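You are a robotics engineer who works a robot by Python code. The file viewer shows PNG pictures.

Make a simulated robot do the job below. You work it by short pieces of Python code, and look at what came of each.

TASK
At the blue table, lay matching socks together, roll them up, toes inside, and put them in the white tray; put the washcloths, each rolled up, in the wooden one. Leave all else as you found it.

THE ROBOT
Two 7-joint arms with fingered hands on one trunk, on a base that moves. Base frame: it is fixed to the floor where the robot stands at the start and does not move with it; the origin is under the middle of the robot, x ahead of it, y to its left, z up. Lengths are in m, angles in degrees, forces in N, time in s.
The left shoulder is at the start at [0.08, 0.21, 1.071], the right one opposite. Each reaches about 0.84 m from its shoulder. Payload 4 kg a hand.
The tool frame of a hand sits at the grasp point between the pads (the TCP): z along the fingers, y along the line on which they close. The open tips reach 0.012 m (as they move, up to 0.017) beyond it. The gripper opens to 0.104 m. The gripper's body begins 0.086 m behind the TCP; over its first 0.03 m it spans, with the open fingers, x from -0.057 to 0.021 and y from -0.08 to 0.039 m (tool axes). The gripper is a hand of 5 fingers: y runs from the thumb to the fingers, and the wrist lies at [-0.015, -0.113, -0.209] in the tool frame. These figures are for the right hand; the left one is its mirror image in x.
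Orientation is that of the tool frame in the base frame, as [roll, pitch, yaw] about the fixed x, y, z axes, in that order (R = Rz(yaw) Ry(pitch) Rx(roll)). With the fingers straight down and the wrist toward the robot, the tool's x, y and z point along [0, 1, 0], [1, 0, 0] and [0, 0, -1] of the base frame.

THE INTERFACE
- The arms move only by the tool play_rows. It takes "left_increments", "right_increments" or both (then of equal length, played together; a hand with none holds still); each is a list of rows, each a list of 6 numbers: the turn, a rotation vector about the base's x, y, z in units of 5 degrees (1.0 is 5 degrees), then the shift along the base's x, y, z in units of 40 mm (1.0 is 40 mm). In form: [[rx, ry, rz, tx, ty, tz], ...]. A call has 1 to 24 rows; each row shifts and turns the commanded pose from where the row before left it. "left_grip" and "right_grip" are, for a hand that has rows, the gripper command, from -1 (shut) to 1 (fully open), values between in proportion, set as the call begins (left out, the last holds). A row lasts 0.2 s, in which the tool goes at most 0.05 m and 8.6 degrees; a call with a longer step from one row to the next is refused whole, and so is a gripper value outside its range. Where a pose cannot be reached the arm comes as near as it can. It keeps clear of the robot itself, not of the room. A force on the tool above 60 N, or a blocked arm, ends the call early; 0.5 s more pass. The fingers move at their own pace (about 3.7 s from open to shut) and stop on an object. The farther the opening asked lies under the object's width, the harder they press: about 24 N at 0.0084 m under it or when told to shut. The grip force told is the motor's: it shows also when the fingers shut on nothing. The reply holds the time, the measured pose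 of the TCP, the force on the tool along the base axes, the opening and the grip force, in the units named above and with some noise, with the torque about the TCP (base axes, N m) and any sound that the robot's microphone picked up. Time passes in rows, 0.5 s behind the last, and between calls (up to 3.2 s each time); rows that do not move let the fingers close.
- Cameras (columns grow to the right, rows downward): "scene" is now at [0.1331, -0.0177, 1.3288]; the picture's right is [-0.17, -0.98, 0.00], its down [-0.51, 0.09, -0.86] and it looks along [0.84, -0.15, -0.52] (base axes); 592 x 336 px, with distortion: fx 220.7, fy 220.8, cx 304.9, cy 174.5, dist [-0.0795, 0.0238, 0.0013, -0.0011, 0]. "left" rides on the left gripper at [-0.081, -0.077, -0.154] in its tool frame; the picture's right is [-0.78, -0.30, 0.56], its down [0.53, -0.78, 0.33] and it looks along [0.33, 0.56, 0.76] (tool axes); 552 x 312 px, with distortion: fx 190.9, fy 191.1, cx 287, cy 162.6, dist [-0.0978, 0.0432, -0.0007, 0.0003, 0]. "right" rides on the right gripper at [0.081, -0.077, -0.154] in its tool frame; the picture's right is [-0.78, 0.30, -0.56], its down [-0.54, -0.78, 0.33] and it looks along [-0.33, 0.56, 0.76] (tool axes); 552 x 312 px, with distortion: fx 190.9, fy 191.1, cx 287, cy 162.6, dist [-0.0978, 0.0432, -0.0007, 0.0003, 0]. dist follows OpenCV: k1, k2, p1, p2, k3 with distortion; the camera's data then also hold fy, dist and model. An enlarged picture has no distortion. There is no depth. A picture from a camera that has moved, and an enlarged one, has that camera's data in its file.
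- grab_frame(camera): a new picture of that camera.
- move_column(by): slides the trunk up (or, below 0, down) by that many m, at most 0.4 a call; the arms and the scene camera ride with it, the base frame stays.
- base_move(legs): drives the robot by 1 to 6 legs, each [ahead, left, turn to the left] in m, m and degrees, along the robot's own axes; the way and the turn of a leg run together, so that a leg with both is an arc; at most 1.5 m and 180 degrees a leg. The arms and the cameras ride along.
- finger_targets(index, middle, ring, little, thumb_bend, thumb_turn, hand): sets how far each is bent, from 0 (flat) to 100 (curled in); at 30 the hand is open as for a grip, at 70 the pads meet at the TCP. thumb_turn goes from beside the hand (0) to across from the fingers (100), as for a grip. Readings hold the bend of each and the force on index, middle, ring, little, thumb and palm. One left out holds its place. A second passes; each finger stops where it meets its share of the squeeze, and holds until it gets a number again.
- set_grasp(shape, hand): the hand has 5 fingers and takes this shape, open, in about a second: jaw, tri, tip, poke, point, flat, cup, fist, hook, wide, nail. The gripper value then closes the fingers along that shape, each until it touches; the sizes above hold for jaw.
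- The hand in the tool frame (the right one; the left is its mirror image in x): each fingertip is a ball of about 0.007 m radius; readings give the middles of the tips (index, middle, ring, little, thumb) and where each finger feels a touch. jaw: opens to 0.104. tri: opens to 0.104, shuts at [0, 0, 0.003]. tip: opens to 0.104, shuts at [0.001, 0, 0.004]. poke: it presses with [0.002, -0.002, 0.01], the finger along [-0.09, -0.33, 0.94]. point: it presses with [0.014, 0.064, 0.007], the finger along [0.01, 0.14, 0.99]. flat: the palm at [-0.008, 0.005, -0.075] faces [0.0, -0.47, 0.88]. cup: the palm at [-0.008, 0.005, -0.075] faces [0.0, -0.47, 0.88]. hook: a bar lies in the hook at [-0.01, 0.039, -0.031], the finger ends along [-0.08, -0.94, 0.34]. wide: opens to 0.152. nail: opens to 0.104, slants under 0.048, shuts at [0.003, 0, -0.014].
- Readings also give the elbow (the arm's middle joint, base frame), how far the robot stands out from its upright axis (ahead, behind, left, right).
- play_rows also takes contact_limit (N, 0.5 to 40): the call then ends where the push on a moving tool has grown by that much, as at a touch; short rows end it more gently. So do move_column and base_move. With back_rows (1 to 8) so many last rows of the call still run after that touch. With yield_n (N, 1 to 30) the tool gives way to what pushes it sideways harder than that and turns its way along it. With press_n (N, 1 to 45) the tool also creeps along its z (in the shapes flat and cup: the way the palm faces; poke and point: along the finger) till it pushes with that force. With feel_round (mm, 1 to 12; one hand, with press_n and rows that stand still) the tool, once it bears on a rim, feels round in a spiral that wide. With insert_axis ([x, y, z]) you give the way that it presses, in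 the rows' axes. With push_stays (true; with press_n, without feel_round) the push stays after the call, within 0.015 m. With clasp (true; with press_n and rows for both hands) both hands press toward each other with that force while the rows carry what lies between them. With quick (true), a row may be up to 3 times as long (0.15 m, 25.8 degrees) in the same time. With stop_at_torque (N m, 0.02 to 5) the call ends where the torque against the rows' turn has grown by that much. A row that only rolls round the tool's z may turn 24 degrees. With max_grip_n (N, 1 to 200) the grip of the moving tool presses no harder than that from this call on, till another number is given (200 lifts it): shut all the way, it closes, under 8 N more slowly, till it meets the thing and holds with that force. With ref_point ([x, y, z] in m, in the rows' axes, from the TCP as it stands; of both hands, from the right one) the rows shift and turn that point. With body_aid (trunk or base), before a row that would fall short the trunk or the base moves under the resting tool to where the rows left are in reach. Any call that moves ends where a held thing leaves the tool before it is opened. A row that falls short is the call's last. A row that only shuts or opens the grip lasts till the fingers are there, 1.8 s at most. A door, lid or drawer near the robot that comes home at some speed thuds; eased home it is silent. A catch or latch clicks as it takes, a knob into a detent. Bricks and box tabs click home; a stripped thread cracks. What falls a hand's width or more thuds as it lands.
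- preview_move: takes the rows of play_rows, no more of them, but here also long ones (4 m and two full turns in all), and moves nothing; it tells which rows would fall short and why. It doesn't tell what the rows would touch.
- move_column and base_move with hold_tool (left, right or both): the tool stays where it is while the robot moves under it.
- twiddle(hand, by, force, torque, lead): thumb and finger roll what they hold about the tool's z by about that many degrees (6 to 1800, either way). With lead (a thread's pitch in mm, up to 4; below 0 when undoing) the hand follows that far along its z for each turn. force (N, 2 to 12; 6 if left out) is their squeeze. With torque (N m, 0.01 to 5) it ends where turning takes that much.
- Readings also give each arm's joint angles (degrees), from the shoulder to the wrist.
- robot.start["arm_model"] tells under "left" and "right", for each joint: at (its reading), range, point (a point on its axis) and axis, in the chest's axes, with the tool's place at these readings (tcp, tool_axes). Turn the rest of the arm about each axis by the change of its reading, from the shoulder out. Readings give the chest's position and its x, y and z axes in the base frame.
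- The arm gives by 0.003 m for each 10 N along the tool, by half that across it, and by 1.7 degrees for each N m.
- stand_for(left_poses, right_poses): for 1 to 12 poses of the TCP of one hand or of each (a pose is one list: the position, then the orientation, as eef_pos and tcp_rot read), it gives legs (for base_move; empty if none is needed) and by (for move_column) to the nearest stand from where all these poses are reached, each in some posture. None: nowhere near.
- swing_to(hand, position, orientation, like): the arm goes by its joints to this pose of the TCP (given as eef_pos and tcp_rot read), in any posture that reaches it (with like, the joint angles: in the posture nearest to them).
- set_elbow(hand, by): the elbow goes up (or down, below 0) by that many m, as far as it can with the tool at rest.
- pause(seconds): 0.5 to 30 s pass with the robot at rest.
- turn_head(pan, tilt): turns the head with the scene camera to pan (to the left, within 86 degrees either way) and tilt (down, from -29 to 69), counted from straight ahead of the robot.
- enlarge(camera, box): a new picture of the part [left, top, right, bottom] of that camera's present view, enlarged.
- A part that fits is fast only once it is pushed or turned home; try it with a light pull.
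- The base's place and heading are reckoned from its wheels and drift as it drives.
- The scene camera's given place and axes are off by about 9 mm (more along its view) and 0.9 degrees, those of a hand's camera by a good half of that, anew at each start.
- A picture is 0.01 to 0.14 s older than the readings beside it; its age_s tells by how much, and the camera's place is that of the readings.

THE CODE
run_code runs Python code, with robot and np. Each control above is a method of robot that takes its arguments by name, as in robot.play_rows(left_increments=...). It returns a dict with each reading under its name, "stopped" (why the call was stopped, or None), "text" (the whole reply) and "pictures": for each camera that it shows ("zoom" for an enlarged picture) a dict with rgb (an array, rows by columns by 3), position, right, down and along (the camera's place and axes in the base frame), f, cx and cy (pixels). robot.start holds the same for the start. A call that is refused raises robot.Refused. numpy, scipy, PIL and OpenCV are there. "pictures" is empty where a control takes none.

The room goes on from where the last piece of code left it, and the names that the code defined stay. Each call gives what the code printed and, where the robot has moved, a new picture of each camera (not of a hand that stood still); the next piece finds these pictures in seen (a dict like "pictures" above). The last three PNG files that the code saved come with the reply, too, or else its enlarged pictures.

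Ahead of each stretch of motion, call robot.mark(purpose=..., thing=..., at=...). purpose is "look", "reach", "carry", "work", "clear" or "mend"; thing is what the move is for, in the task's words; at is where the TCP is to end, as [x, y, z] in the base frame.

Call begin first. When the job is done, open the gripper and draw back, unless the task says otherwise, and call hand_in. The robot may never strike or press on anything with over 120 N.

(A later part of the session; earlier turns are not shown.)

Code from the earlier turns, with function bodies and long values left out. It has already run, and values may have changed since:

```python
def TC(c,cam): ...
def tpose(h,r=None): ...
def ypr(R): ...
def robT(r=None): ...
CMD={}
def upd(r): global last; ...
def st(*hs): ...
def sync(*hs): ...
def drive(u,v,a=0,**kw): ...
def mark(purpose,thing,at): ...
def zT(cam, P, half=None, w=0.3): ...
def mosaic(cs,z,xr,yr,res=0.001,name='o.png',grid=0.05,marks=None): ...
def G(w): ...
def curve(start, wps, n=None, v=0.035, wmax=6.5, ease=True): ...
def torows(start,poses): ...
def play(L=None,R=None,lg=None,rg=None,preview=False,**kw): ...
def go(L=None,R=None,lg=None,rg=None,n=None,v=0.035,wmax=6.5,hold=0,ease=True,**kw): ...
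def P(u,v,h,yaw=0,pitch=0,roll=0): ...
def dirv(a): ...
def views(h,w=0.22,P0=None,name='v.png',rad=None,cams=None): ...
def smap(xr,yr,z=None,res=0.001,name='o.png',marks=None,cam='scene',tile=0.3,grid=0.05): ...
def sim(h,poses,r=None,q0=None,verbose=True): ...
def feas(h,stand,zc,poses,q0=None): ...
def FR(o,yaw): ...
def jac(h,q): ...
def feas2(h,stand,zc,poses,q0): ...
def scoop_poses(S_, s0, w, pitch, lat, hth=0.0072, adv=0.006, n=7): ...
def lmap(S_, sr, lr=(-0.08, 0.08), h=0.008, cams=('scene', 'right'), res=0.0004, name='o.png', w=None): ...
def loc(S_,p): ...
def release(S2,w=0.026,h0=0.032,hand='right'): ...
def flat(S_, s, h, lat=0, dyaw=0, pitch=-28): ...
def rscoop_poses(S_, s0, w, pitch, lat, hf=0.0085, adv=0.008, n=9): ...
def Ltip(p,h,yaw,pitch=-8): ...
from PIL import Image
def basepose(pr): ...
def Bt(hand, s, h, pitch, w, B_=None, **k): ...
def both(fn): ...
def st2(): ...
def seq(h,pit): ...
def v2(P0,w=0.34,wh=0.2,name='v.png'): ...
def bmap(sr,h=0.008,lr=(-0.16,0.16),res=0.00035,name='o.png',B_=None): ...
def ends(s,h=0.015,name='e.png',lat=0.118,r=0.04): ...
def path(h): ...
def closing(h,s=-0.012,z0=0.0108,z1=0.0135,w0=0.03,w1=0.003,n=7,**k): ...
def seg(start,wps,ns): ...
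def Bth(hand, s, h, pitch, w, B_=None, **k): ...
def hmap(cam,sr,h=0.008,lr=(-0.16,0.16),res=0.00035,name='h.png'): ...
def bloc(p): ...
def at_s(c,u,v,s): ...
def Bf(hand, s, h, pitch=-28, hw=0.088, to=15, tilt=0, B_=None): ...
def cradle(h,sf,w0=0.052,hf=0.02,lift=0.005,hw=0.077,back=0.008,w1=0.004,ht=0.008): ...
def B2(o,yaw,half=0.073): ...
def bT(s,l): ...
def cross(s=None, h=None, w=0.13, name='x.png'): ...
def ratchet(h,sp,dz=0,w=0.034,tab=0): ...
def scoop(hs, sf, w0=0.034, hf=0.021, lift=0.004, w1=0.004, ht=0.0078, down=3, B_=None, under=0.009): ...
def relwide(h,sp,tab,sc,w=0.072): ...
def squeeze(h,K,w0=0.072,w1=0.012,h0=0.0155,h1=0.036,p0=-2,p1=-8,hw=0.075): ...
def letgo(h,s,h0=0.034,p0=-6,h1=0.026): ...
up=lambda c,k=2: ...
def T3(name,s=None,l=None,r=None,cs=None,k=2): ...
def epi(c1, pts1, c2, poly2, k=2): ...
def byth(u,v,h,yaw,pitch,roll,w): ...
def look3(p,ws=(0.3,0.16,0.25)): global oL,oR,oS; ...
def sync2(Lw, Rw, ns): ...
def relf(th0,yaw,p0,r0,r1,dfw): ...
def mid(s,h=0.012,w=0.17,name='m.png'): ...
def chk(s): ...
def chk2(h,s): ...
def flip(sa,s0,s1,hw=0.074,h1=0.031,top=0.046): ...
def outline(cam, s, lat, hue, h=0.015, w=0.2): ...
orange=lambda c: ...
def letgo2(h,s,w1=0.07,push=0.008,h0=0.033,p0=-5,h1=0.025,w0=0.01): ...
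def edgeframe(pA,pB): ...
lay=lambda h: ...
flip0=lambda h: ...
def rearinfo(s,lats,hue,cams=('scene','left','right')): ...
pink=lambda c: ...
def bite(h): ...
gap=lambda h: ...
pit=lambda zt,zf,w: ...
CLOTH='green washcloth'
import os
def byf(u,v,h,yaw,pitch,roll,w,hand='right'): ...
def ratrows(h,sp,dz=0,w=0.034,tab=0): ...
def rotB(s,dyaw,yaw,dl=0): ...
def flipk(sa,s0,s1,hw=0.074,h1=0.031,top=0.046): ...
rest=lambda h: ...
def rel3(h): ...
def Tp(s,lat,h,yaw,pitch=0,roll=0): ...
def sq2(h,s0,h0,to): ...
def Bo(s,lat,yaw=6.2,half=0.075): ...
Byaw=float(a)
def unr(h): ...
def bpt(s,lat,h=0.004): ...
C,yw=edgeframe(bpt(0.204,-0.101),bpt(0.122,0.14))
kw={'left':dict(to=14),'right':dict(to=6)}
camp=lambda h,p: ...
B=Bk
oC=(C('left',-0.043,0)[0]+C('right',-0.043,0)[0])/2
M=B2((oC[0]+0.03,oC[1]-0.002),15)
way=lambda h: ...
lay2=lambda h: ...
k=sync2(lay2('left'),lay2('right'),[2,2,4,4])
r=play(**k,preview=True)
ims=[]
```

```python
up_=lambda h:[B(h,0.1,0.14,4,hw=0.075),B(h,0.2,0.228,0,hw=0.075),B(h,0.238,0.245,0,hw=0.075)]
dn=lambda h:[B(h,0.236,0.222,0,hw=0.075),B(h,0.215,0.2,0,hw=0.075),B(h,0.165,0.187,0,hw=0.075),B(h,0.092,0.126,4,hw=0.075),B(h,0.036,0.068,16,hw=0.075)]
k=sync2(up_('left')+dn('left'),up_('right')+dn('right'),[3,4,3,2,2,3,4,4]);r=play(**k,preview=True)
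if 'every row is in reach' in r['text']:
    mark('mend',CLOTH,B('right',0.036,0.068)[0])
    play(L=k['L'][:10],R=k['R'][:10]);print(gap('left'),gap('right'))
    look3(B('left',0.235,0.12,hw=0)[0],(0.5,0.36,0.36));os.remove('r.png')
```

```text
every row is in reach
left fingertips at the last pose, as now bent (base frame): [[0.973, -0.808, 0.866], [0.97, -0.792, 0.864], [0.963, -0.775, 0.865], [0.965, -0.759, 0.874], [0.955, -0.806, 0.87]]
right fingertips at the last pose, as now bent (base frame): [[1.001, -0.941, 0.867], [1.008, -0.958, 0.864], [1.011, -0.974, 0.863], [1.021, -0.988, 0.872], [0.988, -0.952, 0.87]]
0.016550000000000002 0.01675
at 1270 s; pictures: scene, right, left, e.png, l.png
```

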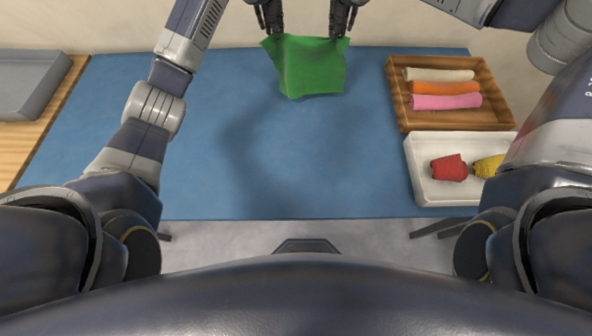

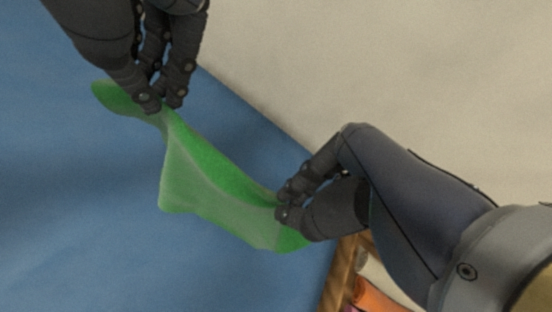

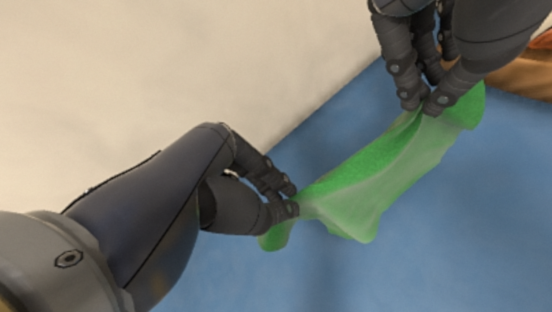

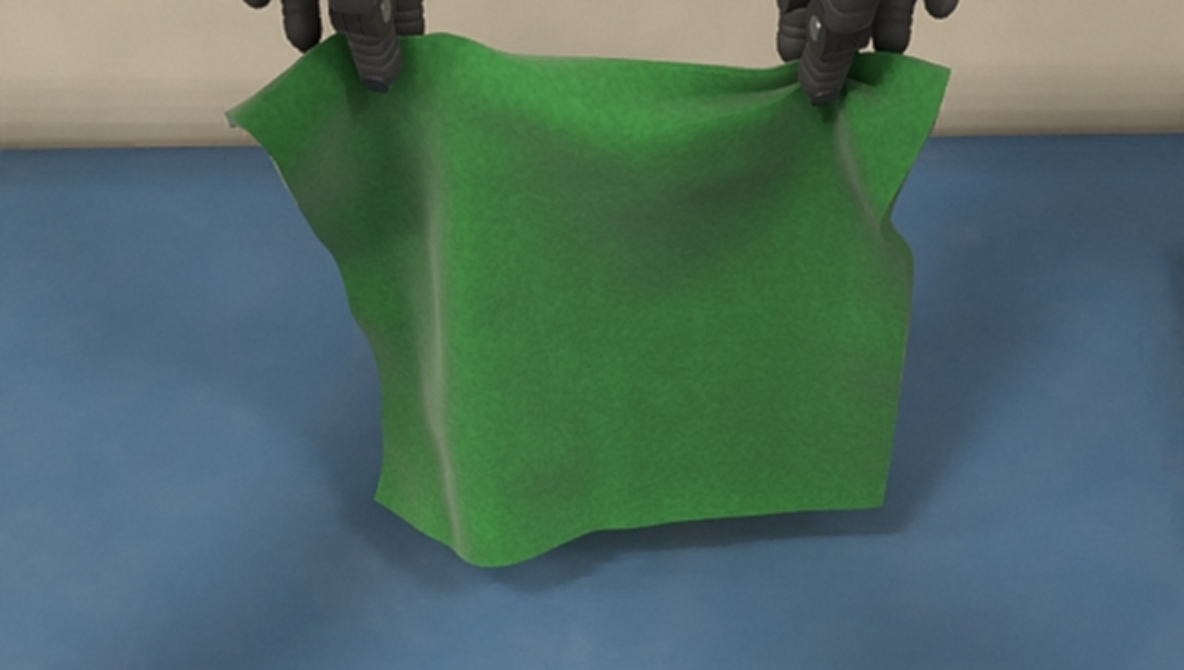

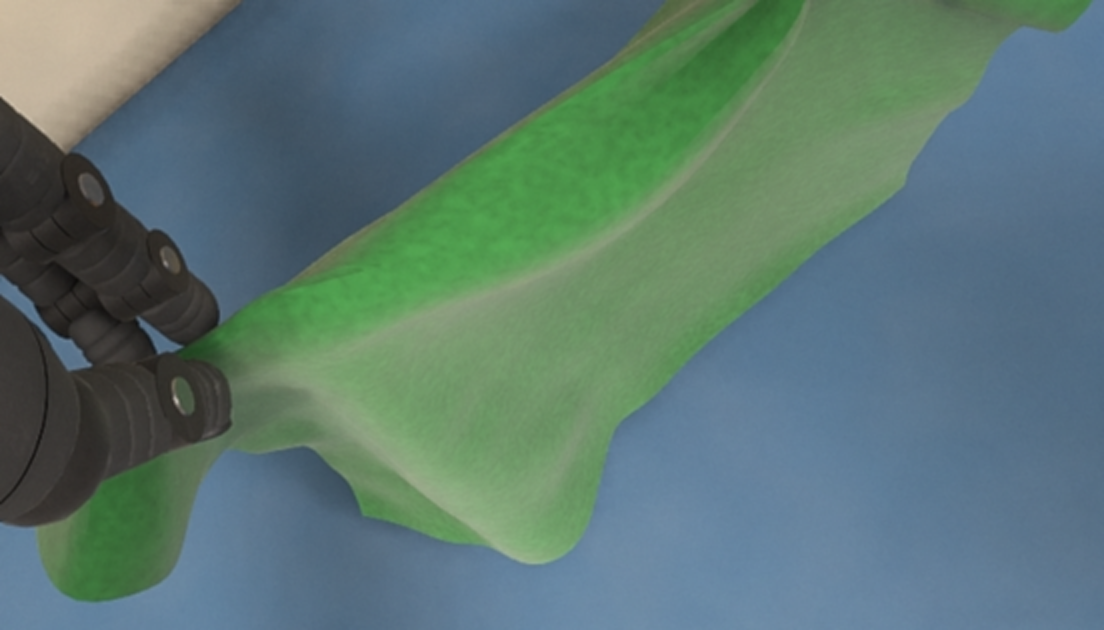

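```python
for n_,s_,l_ in (('nose',(490,566),(535,563)),('left corner',(375,498),(363,517)),('right corner',(884,506),(905,185)),('kink',(595,531),(617,425))):
    x=T3(n_,s_,l_);print(np.round(bloc(x[0]),4))
print([np.round(bloc(tpose(h)[0]),4) for h in ('left','right')])
```

```text
nose (array([ 0.3991, -0.8042,  0.8492]), [0.0039, 0.0039])
[0.1864 0.0487 0.0472]
left corner (array([ 0.4418, -0.75  ,  0.8404]), [0.0004, 0.0004])
[0.2339 0.0988 0.0384]
right corner (array([ 0.4469, -0.9774,  0.852 ]), [0.0012, 0.0012])
[ 0.2183 -0.1282  0.05  ]
kink (array([ 0.4251, -0.8516,  0.8475]), [0.0002, 0.0002])
[ 0.2081 -0.0009  0.0455]
[array([0.2383, 0.0732, 0.246 ]), array([ 0.2369, -0.076 ,  0.244 ])]
at 1270 s; pictures: none, as the robot has not moved
```

```python
pts=[(0.25,0.232,-2),(0.264,0.217,-4),(0.221,0.205,-4),(0.176,0.192,-3),(0.134,0.17,0),(0.097,0.14,3),(0.067,0.108,8),(0.047,0.083,12),(0.036,0.068,16)]
k=both(lambda h:[B(h,s,z,p,hw=0.075) for s,z,p in pts]);r=play(**k,preview=True)
if 'every row is in reach' in r['text']:
    mark('work',CLOTH,B('right',0.036,0.068)[0]);play(**k);st2();print(gap('left'),gap('right'))
    ims=[]
    for cam_ in ('left','right'):
        hmap(cam_,(0.03,0.24),0.004,(-0.17,0.17),res=0.00035,name='t.png');ims.append(np.array(Image.open('t.png'))[...,:3])
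    Image.fromarray(np.vstack(ims)).save('h.png');os.remove('t.png');bmap((-0.02,0.26),0.004,(-0.18,0.18),res=0.0005)
```

```text
every row is in reach
left fingertips at the last pose, as now bent (base frame): [[0.974, -0.808, 0.865], [0.97, -0.792, 0.864], [0.963, -0.775, 0.865], [0.965, -0.759, 0.874], [0.956, -0.806, 0.869]]
right fingertips at the last pose, as now bent (base frame): [[1.002, -0.942, 0.867], [1.007, -0.957, 0.863], [1.011, -0.974, 0.863], [1.021, -0.988, 0.872], [0.989, -0.952, 0.869]]
left p [ 0.2469 -0.7936  0.8708] ypr [ -1.6  16.  -10.6] w 0.0 gf 10.0 F [0.4, 0.4, 1.1] ff [0.0, 0.1, 0.0, 0.1, 0.0, 0.0] elb [-0.02 -0.59  0.96] q [30, 37, -58, 98, 31, -92, 35] tipz [0.0637 0.0618 0.063  0.0724 0.0674]
right p [ 0.2597 -0.9421  0.8692] ypr [12.  15.7 11. ] w 0.0 gf 10.3 F [-1.5, 0.2, 2.8] ff [0.1, 0.0, 0.1, 0.0, 0.1, 0.0] elb [ 0.15 -1.27  1.23] q [32, 94, -117, 98, 71, -45, 76] tipz [0.065  0.0617 0.0611 0.0702 0.0676]
0.0157 0.0165
at 1272 s; pictures: scene, right, left, h.png, o.png
```

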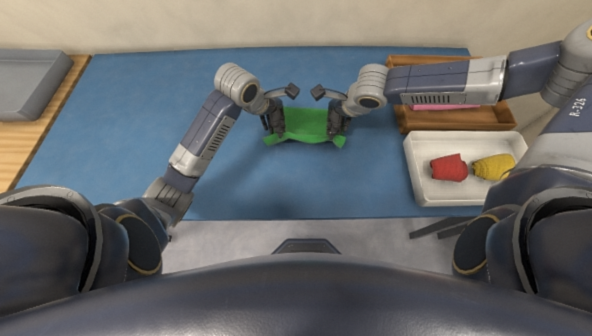

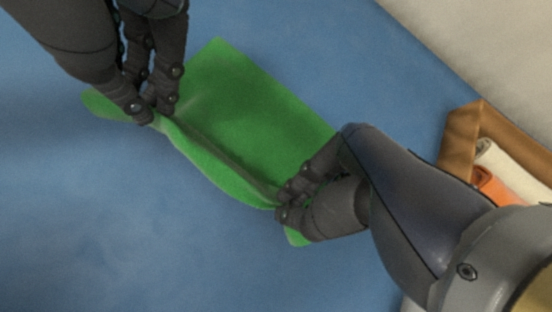

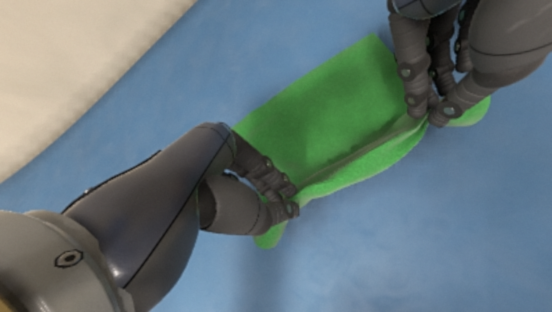

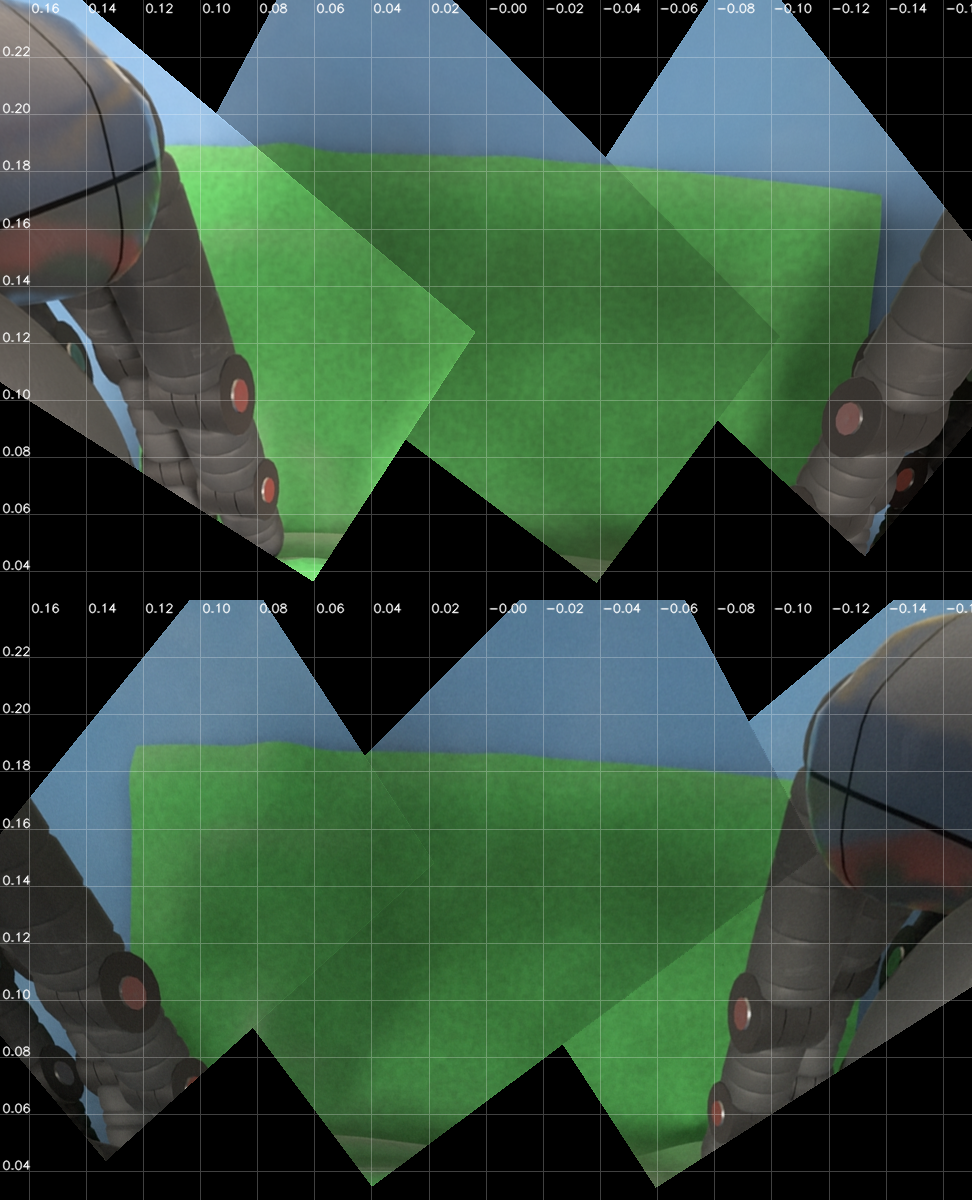

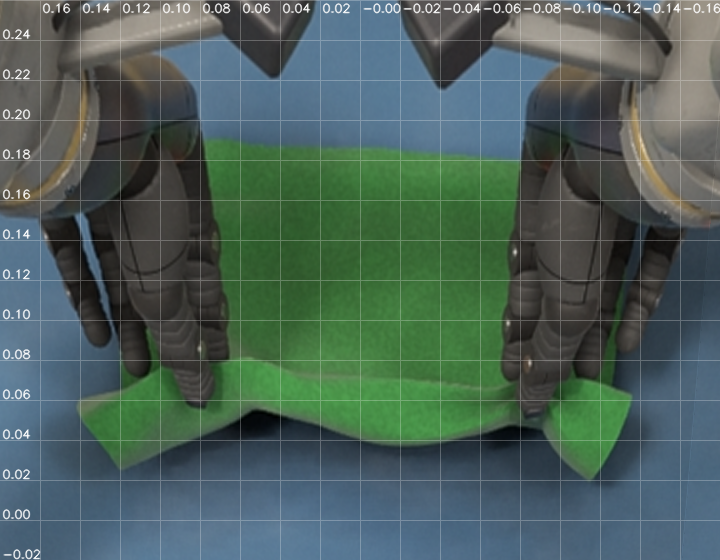

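```python
B,Byaw=rotB(0.04,-1.5,Byaw,-0.001)
f0=lambda h:[B(h,0.022,0.051,22,hw=0.075),B(h,0.029,0.05,38,hw=0.075),B(h,0.042,0.045,50,hw=0.075),B(h,0.058,0.037,52,hw=0.075),B(h,0.07,0.028,52,hw=0.075)]
k=sync2(f0('left'),f0('right'),[2,3,2,2,2]);r=play(**k,preview=True)
if 'every row is in reach' in r['text']:
    mark('work',CLOTH,B('right',0.07,0.028)[0]);play(**k);print(gap('left'),gap('right'));chk(0.064)
    ims=[]
    for cam_ in ('left','right'):
        hmap(cam_,(0.0,0.12),0.012,name='t.png');ims.append(np.array(Image.open('t.png'))[...,:3])
    Image.fromarray(np.vstack(ims)).save('m.png');os.remove('t.png')
    bmap((-0.02,0.22),0.006,(-0.17,0.17),res=0.0005);ends(0.05,0.015,lat=0.125)
```

```text
every row is in reach
left fingertips at the last pose, as now bent (base frame): [[1.005, -0.802, 0.824], [0.999, -0.786, 0.823], [0.992, -0.77, 0.827], [0.997, -0.752, 0.831], [0.993, -0.8, 0.837]]
right fingertips at the last pose, as now bent (base frame): [[1.033, -0.936, 0.827], [1.032, -0.952, 0.825], [1.035, -0.969, 0.825], [1.047, -0.984, 0.829], [1.022, -0.943, 0.839]]
0.0157 0.015899999999999997
left p [ 0.2834 -0.792   0.831 ] ypr [  3.9  51.8 -12.3] w 0.0 gf 10.1 F [0.3, 1.2, 0.4] ff [0.0, 0.1, 0.0, 0.0, 0.1, 0.0] elb [ 0.08 -0.63  1.03] q [8, 57, -48, 44, 53, -100, 31] tipz [0.0223 0.0212 0.0247 0.0295 0.0344]
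right p [ 0.2914 -0.9412  0.8294] ypr [ 3.6 52.  12.6] w 0.0 gf 9.4 F [-2.9, 1.7, 1.5] ff [0.0, 0.0, 0.1, 0.0, 0.1, 0.0] elb [ 0.17 -1.19  1.15] q [15, 79, -108, 48, 110, -76, 39] tipz [0.0267 0.0245 0.0233 0.0275 0.0378]
at 1275 s; pictures: scene, right, left, m.png, o.png, e.png
```

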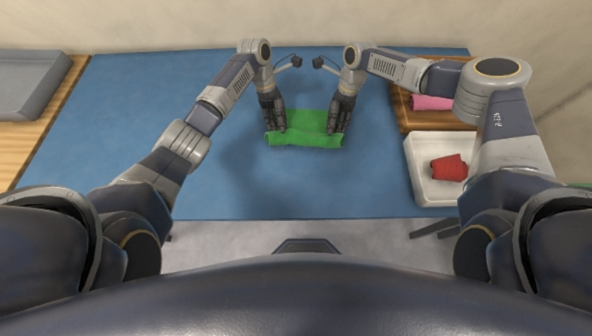

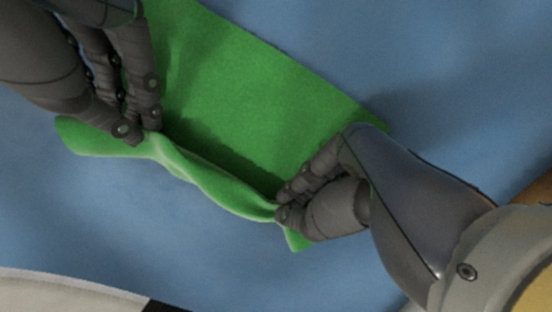

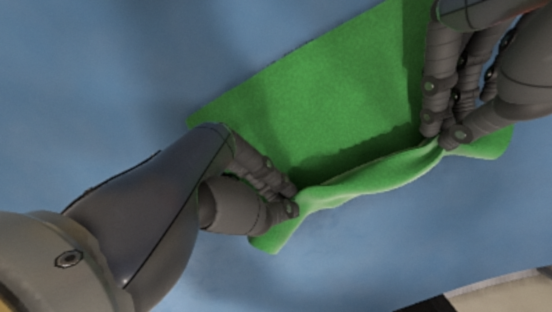

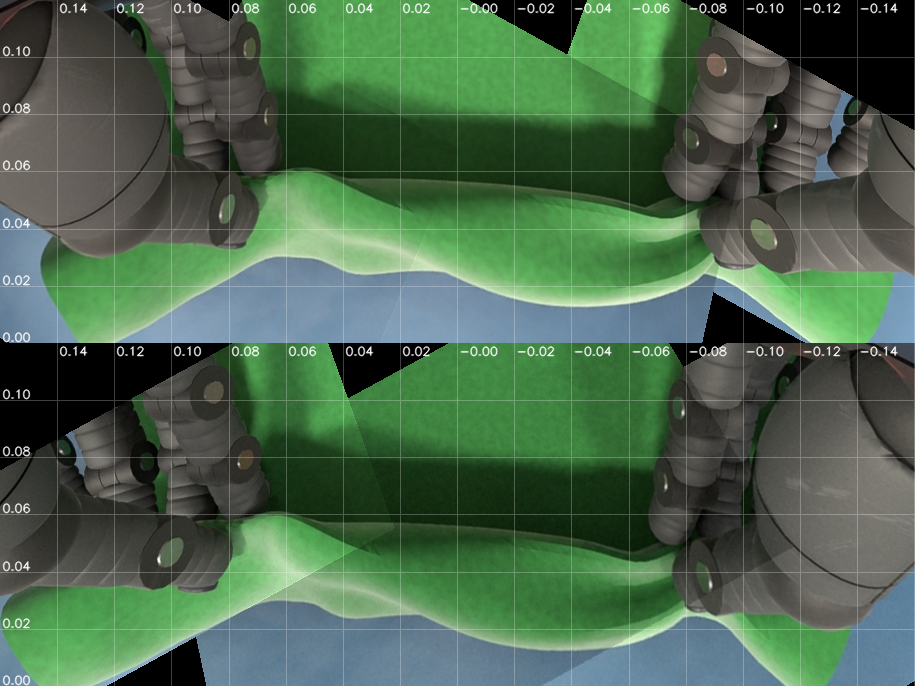

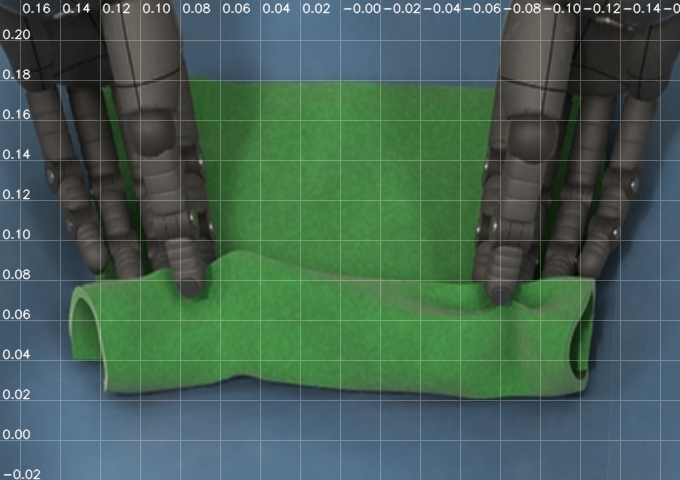

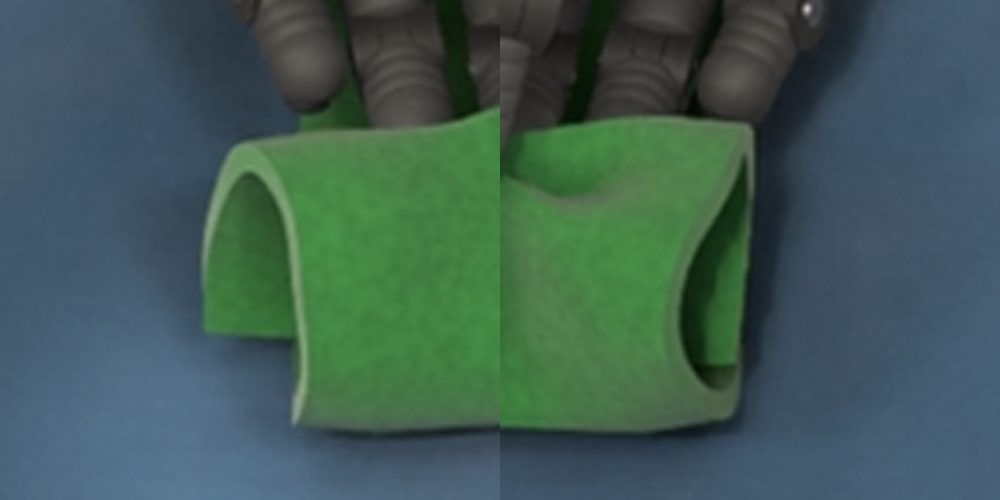

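```python
mark('work',CLOTH,B('left',0.036,0.04)[0])
ratchet('left',0.069,dz=0.003,tab=0.003,w=0.037)
chk2('left',0.045)
```

```text
left p [ 0.2414 -0.7961  0.8463] ypr [-6.4 -8.8 -5.4] w 0.0385 gf 0.1 F [0.4, -0.6, -0.1] ff [0.1, 0.0, 0.0, 0.0, 0.1, 0.0] elb [-0.16 -0.66  0.9 ] q [60, 8, -80, 111, 4, -66, 13] tipz [0.0444 0.043  0.0453 0.056  0.0392]
right p [ 0.2914 -0.9417  0.8295] ypr [ 3.5 51.9 12.5] w 0.0 gf 10.2 F [-0.8, 0.1, 1.6] ff [0.1, 0.0, 0.0, 0.0, 0.0, 0.0] elb [ 0.17 -1.19  1.15] q [15, 79, -108, 48, 110, -76, 39] tipz [0.0268 0.0246 0.0234 0.0276 0.0379]
at 1278 s; pictures: scene, left, o.png, h.png, x.png
```

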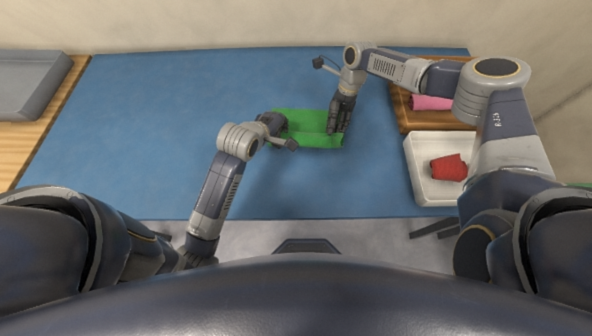

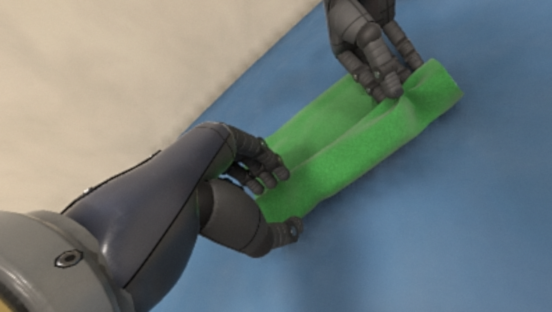

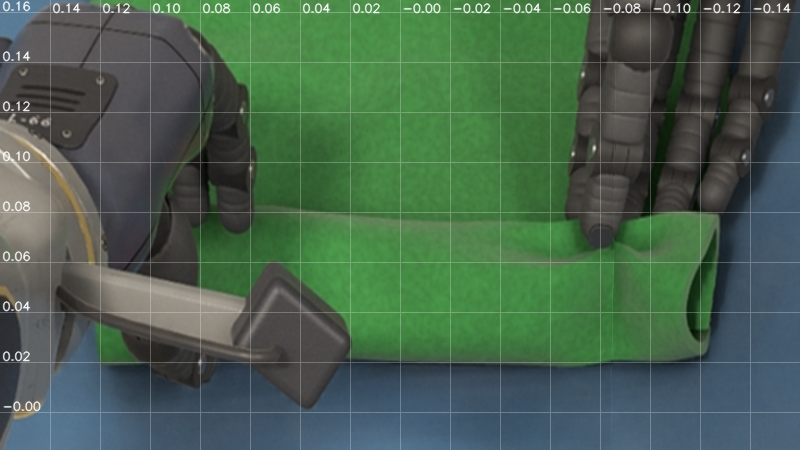

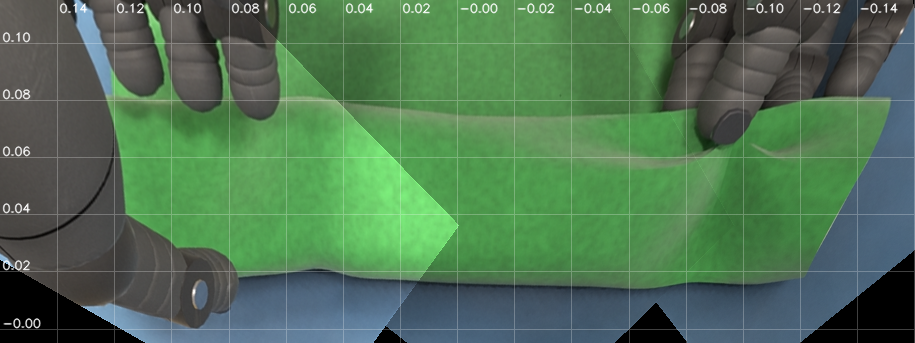

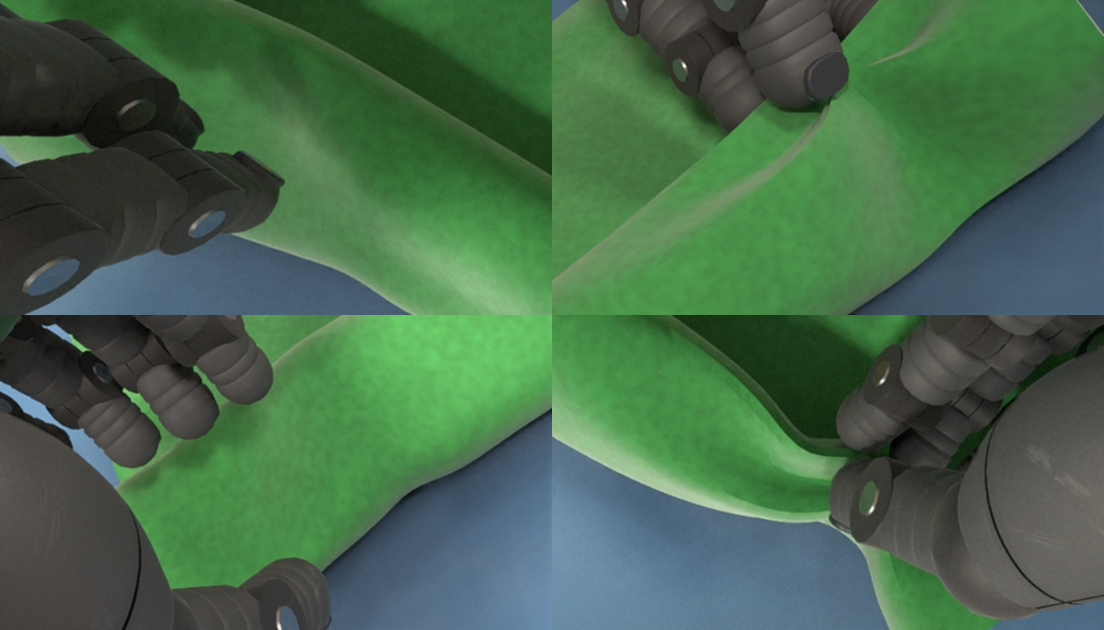

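```python
scoop(['left'],{'left':0.057},w0=0.037,hf=0.0135,lift=0.005,under=0.006,ht=0.0074)
st('left');g=gap('left');print(g);cross(0.045,0.018,w=0.14,name='x0.png')
if g>0.0165:
    mark('work',CLOTH,B('right',0.036,0.04)[0])
    ratchet('right',0.068,dz=0.003,tab=0.003,w=0.037)
    st2();hmap('right',(-0.01,0.11),0.012);cross(0.045,0.018,w=0.14)
```

```text
left p [ 0.2574 -0.7952  0.822 ] ypr [ -6.9 -18.3  -3.5] w 0.0 gf 7.8 F [-0.5, 0.0, 1.3] ff [0.0, 0.0, 0.1, 0.0, 0.1, 0.1] elb [-0.2  -0.77  0.91] q [61, -14, -66, 106, 2, -46, -15] tipz [0.017  0.0173 0.0187 0.0294 0.0126]
0.01645
at 1281 s; pictures: scene, left, x0.png
```

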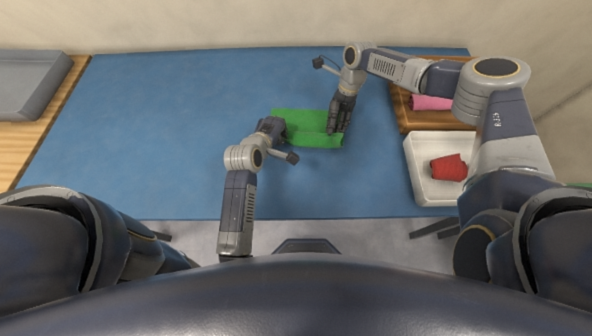

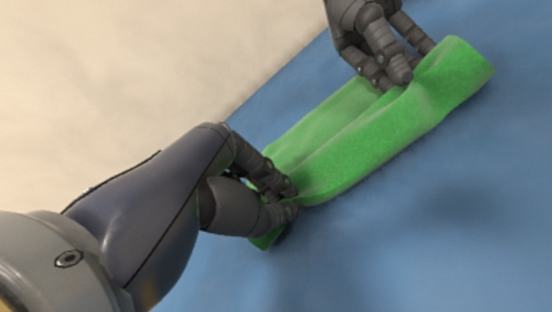

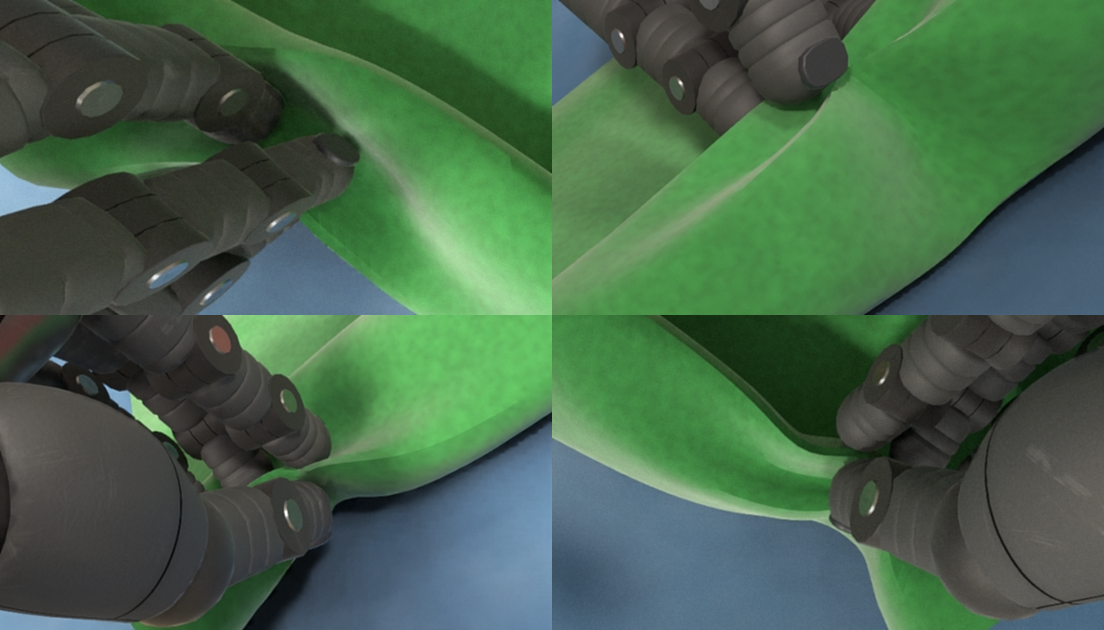

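```python
mark('work',CLOTH,B('right',0.036,0.04)[0])
ratchet('right',0.068,dz=0.003,tab=0.003,w=0.037)
st2();print(gap('left'));hmap('right',(-0.01,0.11),0.012);cross(0.045,0.018,w=0.14)
```

```text
left p [ 0.2573 -0.7958  0.8224] ypr [ -6.8 -18.3  -3.5] w 0.0 gf 8.7 F [0.3, -0.9, 0.9] ff [0.0, 0.1, 0.0, 0.1, 0.1, 0.1] elb [-0.2  -0.77  0.91] q [61, -14, -66, 106, 2, -46, -14] tipz [0.0174 0.0167 0.0191 0.0298 0.0135]
right p [ 0.2502 -0.9416  0.844 ] ypr [13.6 -9.   5.7] w 0.0349 gf 0.1 F [0.2, -1.2, 0.5] ff [0.0, 0.0, 0.1, 0.0, 0.0, 0.1] elb [ 0.14 -1.28  1.17] q [34, 82, -126, 111, 13, -58, 109] tipz [0.0425 0.0409 0.0434 0.0534 0.0353]
0.015050000000000001
at 1284 s; pictures: scene, right, h.png, x.png
```

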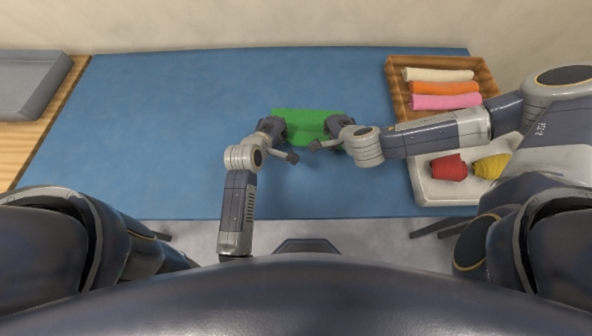

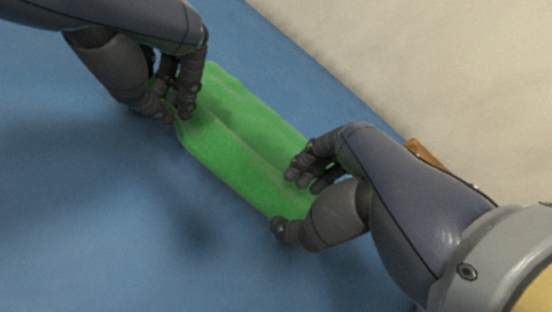

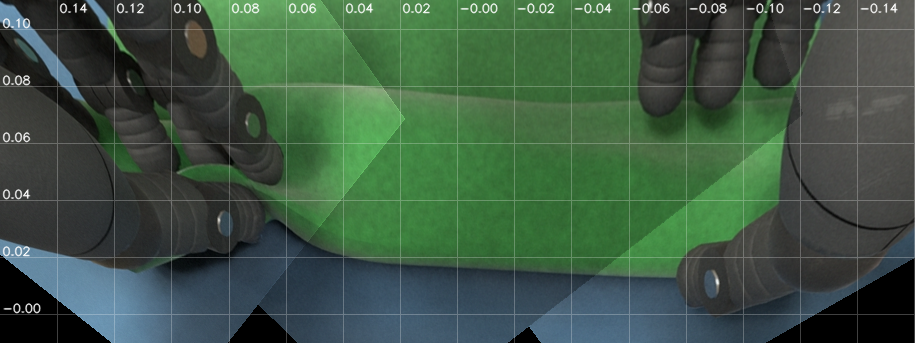

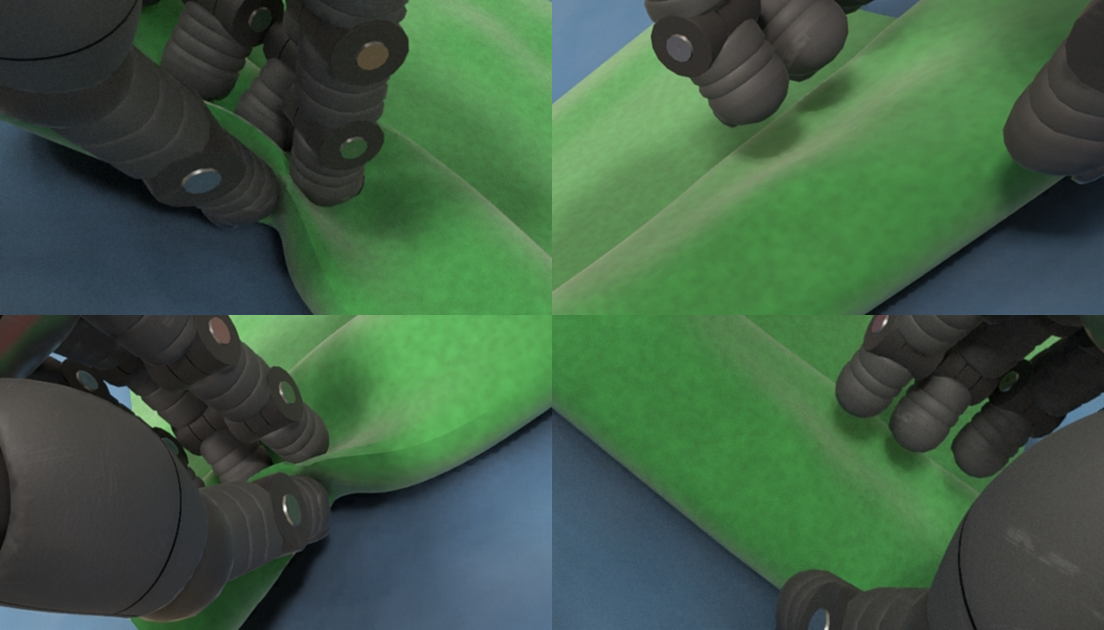

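```python
scoop(['right'],{'right':0.0525},w0=0.036,hf=0.0128,lift=0.005,under=0.0055,ht=0.0081)
st2();print(gap('left'),gap('right'));cross(w=0.1,name='x0.png');hmap('right',(-0.01,0.11),0.012)
```

```text
left p [ 0.2572 -0.7957  0.8225] ypr [ -6.8 -18.3  -3.5] w 0.0 gf 7.7 F [0.5, -1.7, 0.8] ff [0.1, 0.1, 0.0, 0.1, 0.0, 0.1] elb [-0.2  -0.77  0.91] q [61, -14, -66, 106, 2, -47, -14] tipz [0.0175 0.0168 0.0192 0.0299 0.0136]
right p [ 0.2616 -0.9404  0.8215] ypr [ 14.  -16.7   4.3] w 0.0 gf 1.6 F [-0.2, 1.3, 1.9] ff [0.0, 0.0, 0.0, 0.0, 0.0, 0.0] elb [ 0.13 -1.27  1.13] q [34, 74, -130, 107, -4, -61, 114] tipz [0.0168 0.0153 0.017  0.0283 0.0125]
0.015050000000000001 0.01845
at 1287 s; pictures: scene, right, x0.png, h.png
```

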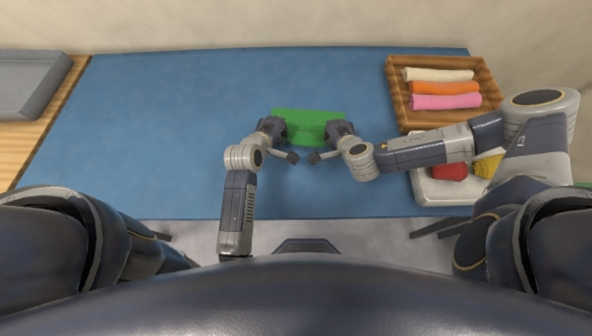

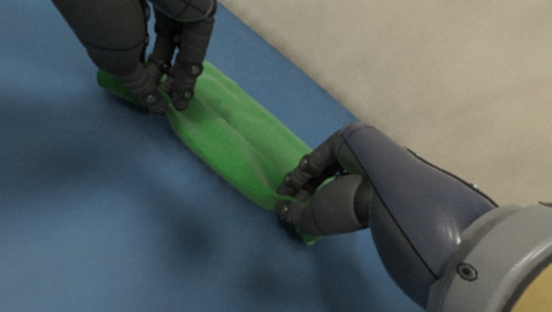

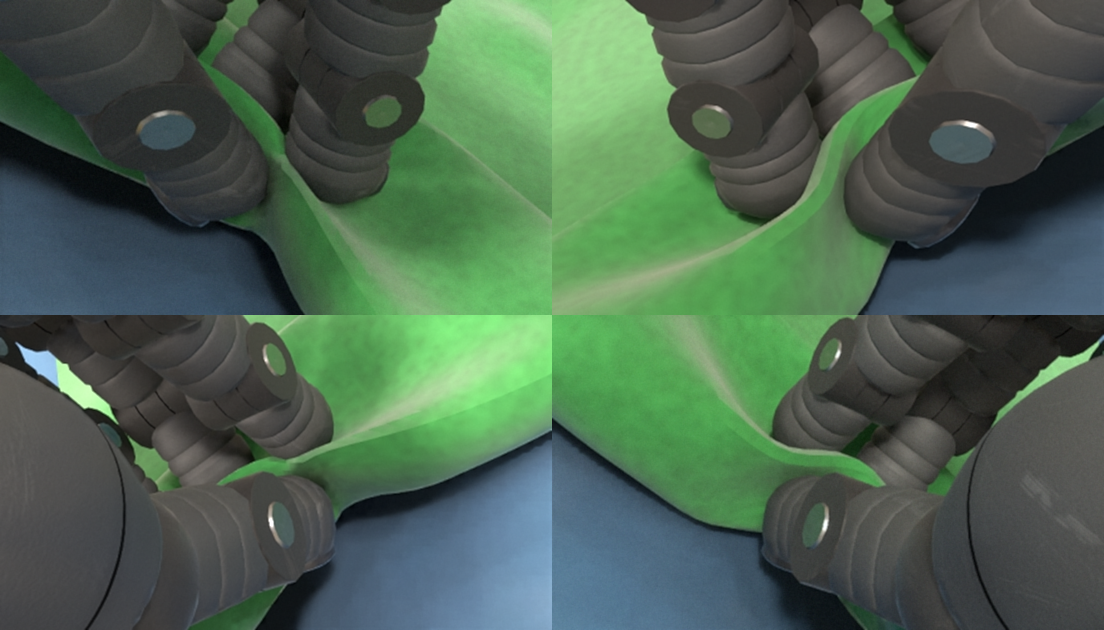

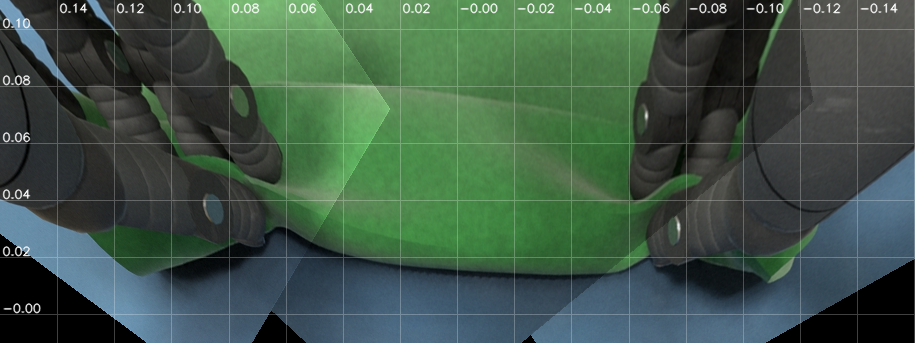

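```python
k=flipk(0.041,0.034,0.084,top=0.041,h1=0.029);r=play(**k,preview=True)
o=sim('left',k['L'],verbose=False)
for i in (3,7,11,15): print(o[i][0].round(),round(o[i][1],4),round(o[i][2],1),o[i][3][3].round(2))
if 'every row is in reach' in r['text']:
    flip(0.041,0.034,0.084,top=0.041,h1=0.029)
    print(gap('left'),gap('right'));chk(0.075)
    bmap((-0.01,0.22),0.008,(-0.17,0.17),res=0.0005);ends(0.065,0.015,lat=0.125)
```

```text
every row is in reach
left fingertips at the last pose, as now bent (base frame): [[1.019, -0.801, 0.827], [1.013, -0.784, 0.824], [1.007, -0.769, 0.828], [1.01, -0.749, 0.833], [1.007, -0.796, 0.838]]
right fingertips at the last pose, as now bent (base frame): [[1.047, -0.93, 0.824], [1.048, -0.949, 0.823], [1.05, -0.965, 0.825], [1.06, -0.979, 0.83], [1.038, -0.938, 0.836]]
[ 102.  -23. -101.  105.   -5.  -72.  -18.] 0.0001 0.0 [-0.14 -0.82  0.92]
[106. -53. -90. 100. -36. -81. -26.] 0.0382 5.8 [-0.09 -0.93  1.02]
[106. -59. -90.  95. -52. -86. -14.] 0.0983 14.8 [-0.08 -0.95  1.05]
[106. -59. -90.  92. -54. -87.  -9.] 0.1278 19.2 [-0.08 -0.95  1.04]
0.0143 0.01465
left p [ 0.2967 -0.792   0.8317] ypr [  3.5  49.7 -12.6] w 0.0 gf 8.4 F [-0.5, 0.2, 1.4] ff [0.0, 0.0, 0.0, 0.1, 0.0, 0.0] elb [ 0.09 -0.63  1.04] q [8, 59, -49, 42, 54, -97, 30] tipz [0.0262 0.0235 0.0257 0.0308 0.0357]
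right p [ 0.3065 -0.9383  0.8304] ypr [ 3.9 49.7 13. ] w 0.0 gf 8.2 F [-0.1, 1.4, 2.5] ff [0.0, 0.0, 0.0, 0.0, 0.0, 0.1] elb [ 0.18 -1.18  1.16] q [14, 81, -112, 45, 115, -73, 37] tipz [0.0229 0.0227 0.0244 0.0283 0.034 ]
at 1292 s; pictures: scene, right, left, m.png, o.png, e.png
```

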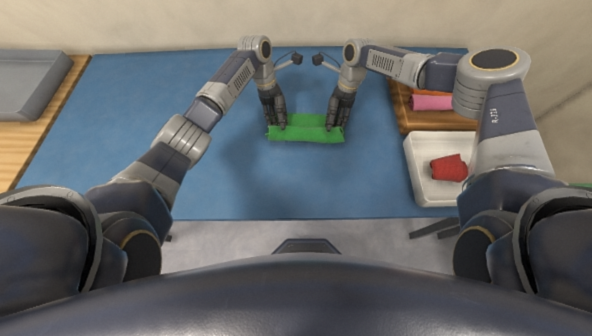

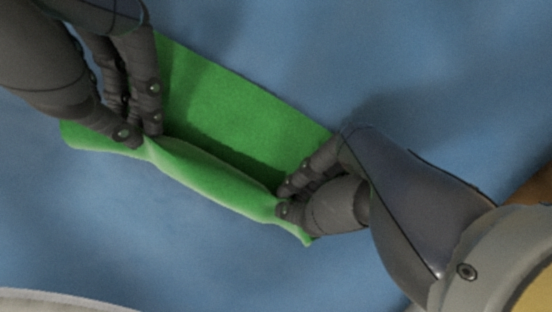

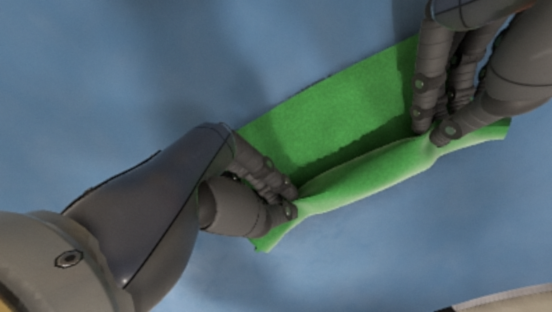

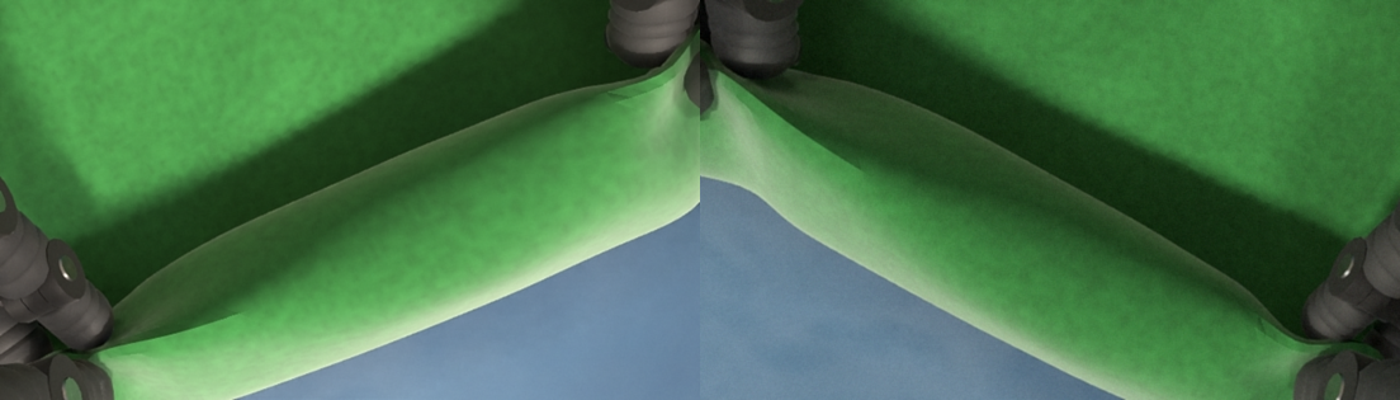

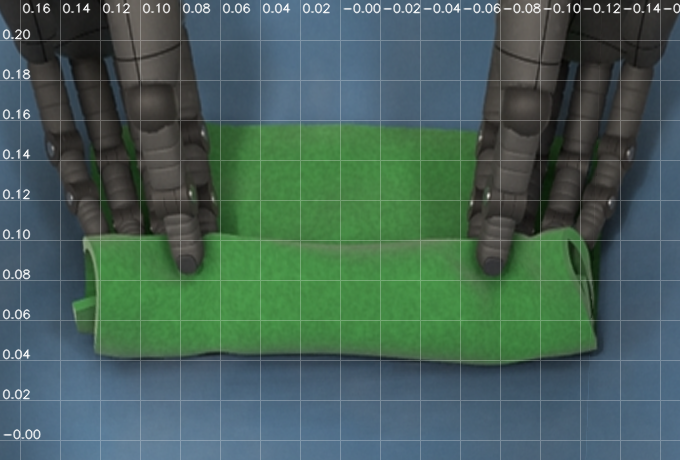

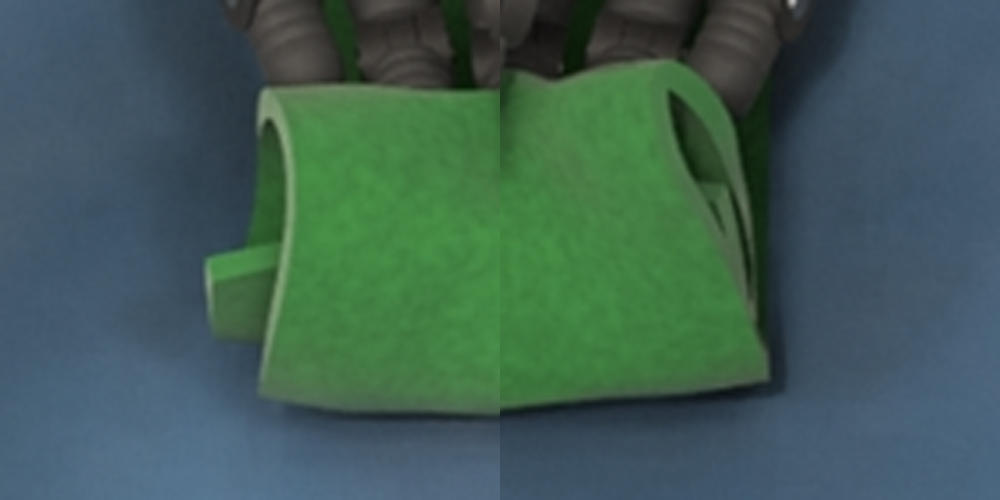

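```python
mark('work',CLOTH,B('left',0.05,0.04)[0])
ratchet('left',0.084,dz=0.003,tab=0.006,w=0.037)
chk2('left',0.065);print(gap('right'))
```

```text
left p [ 0.258  -0.7955  0.8458] ypr [-6.5 -9.  -5.2] w 0.0377 gf 0.0 F [-1.4, -0.6, 1.2] ff [0.0, 0.0, 0.0, 0.0, 0.0, 0.1] elb [-0.13 -0.62  0.91] q [53, 16, -79, 108, 6, -65, 21] tipz [0.0447 0.0424 0.0454 0.0565 0.037 ]
right p [ 0.3071 -0.9384  0.8299] ypr [ 3.9 49.7 12.9] w 0.0 gf 8.0 F [-0.1, 0.6, 2.8] ff [0.1, 0.0, 0.0, 0.1, 0.0, 0.1] elb [ 0.18 -1.18  1.16] q [14, 81, -112, 45, 115, -73, 37] tipz [0.0224 0.0222 0.0239 0.0278 0.0335]
0.01465
at 1294 s; pictures: scene, left, o.png, h.png, x.png
```

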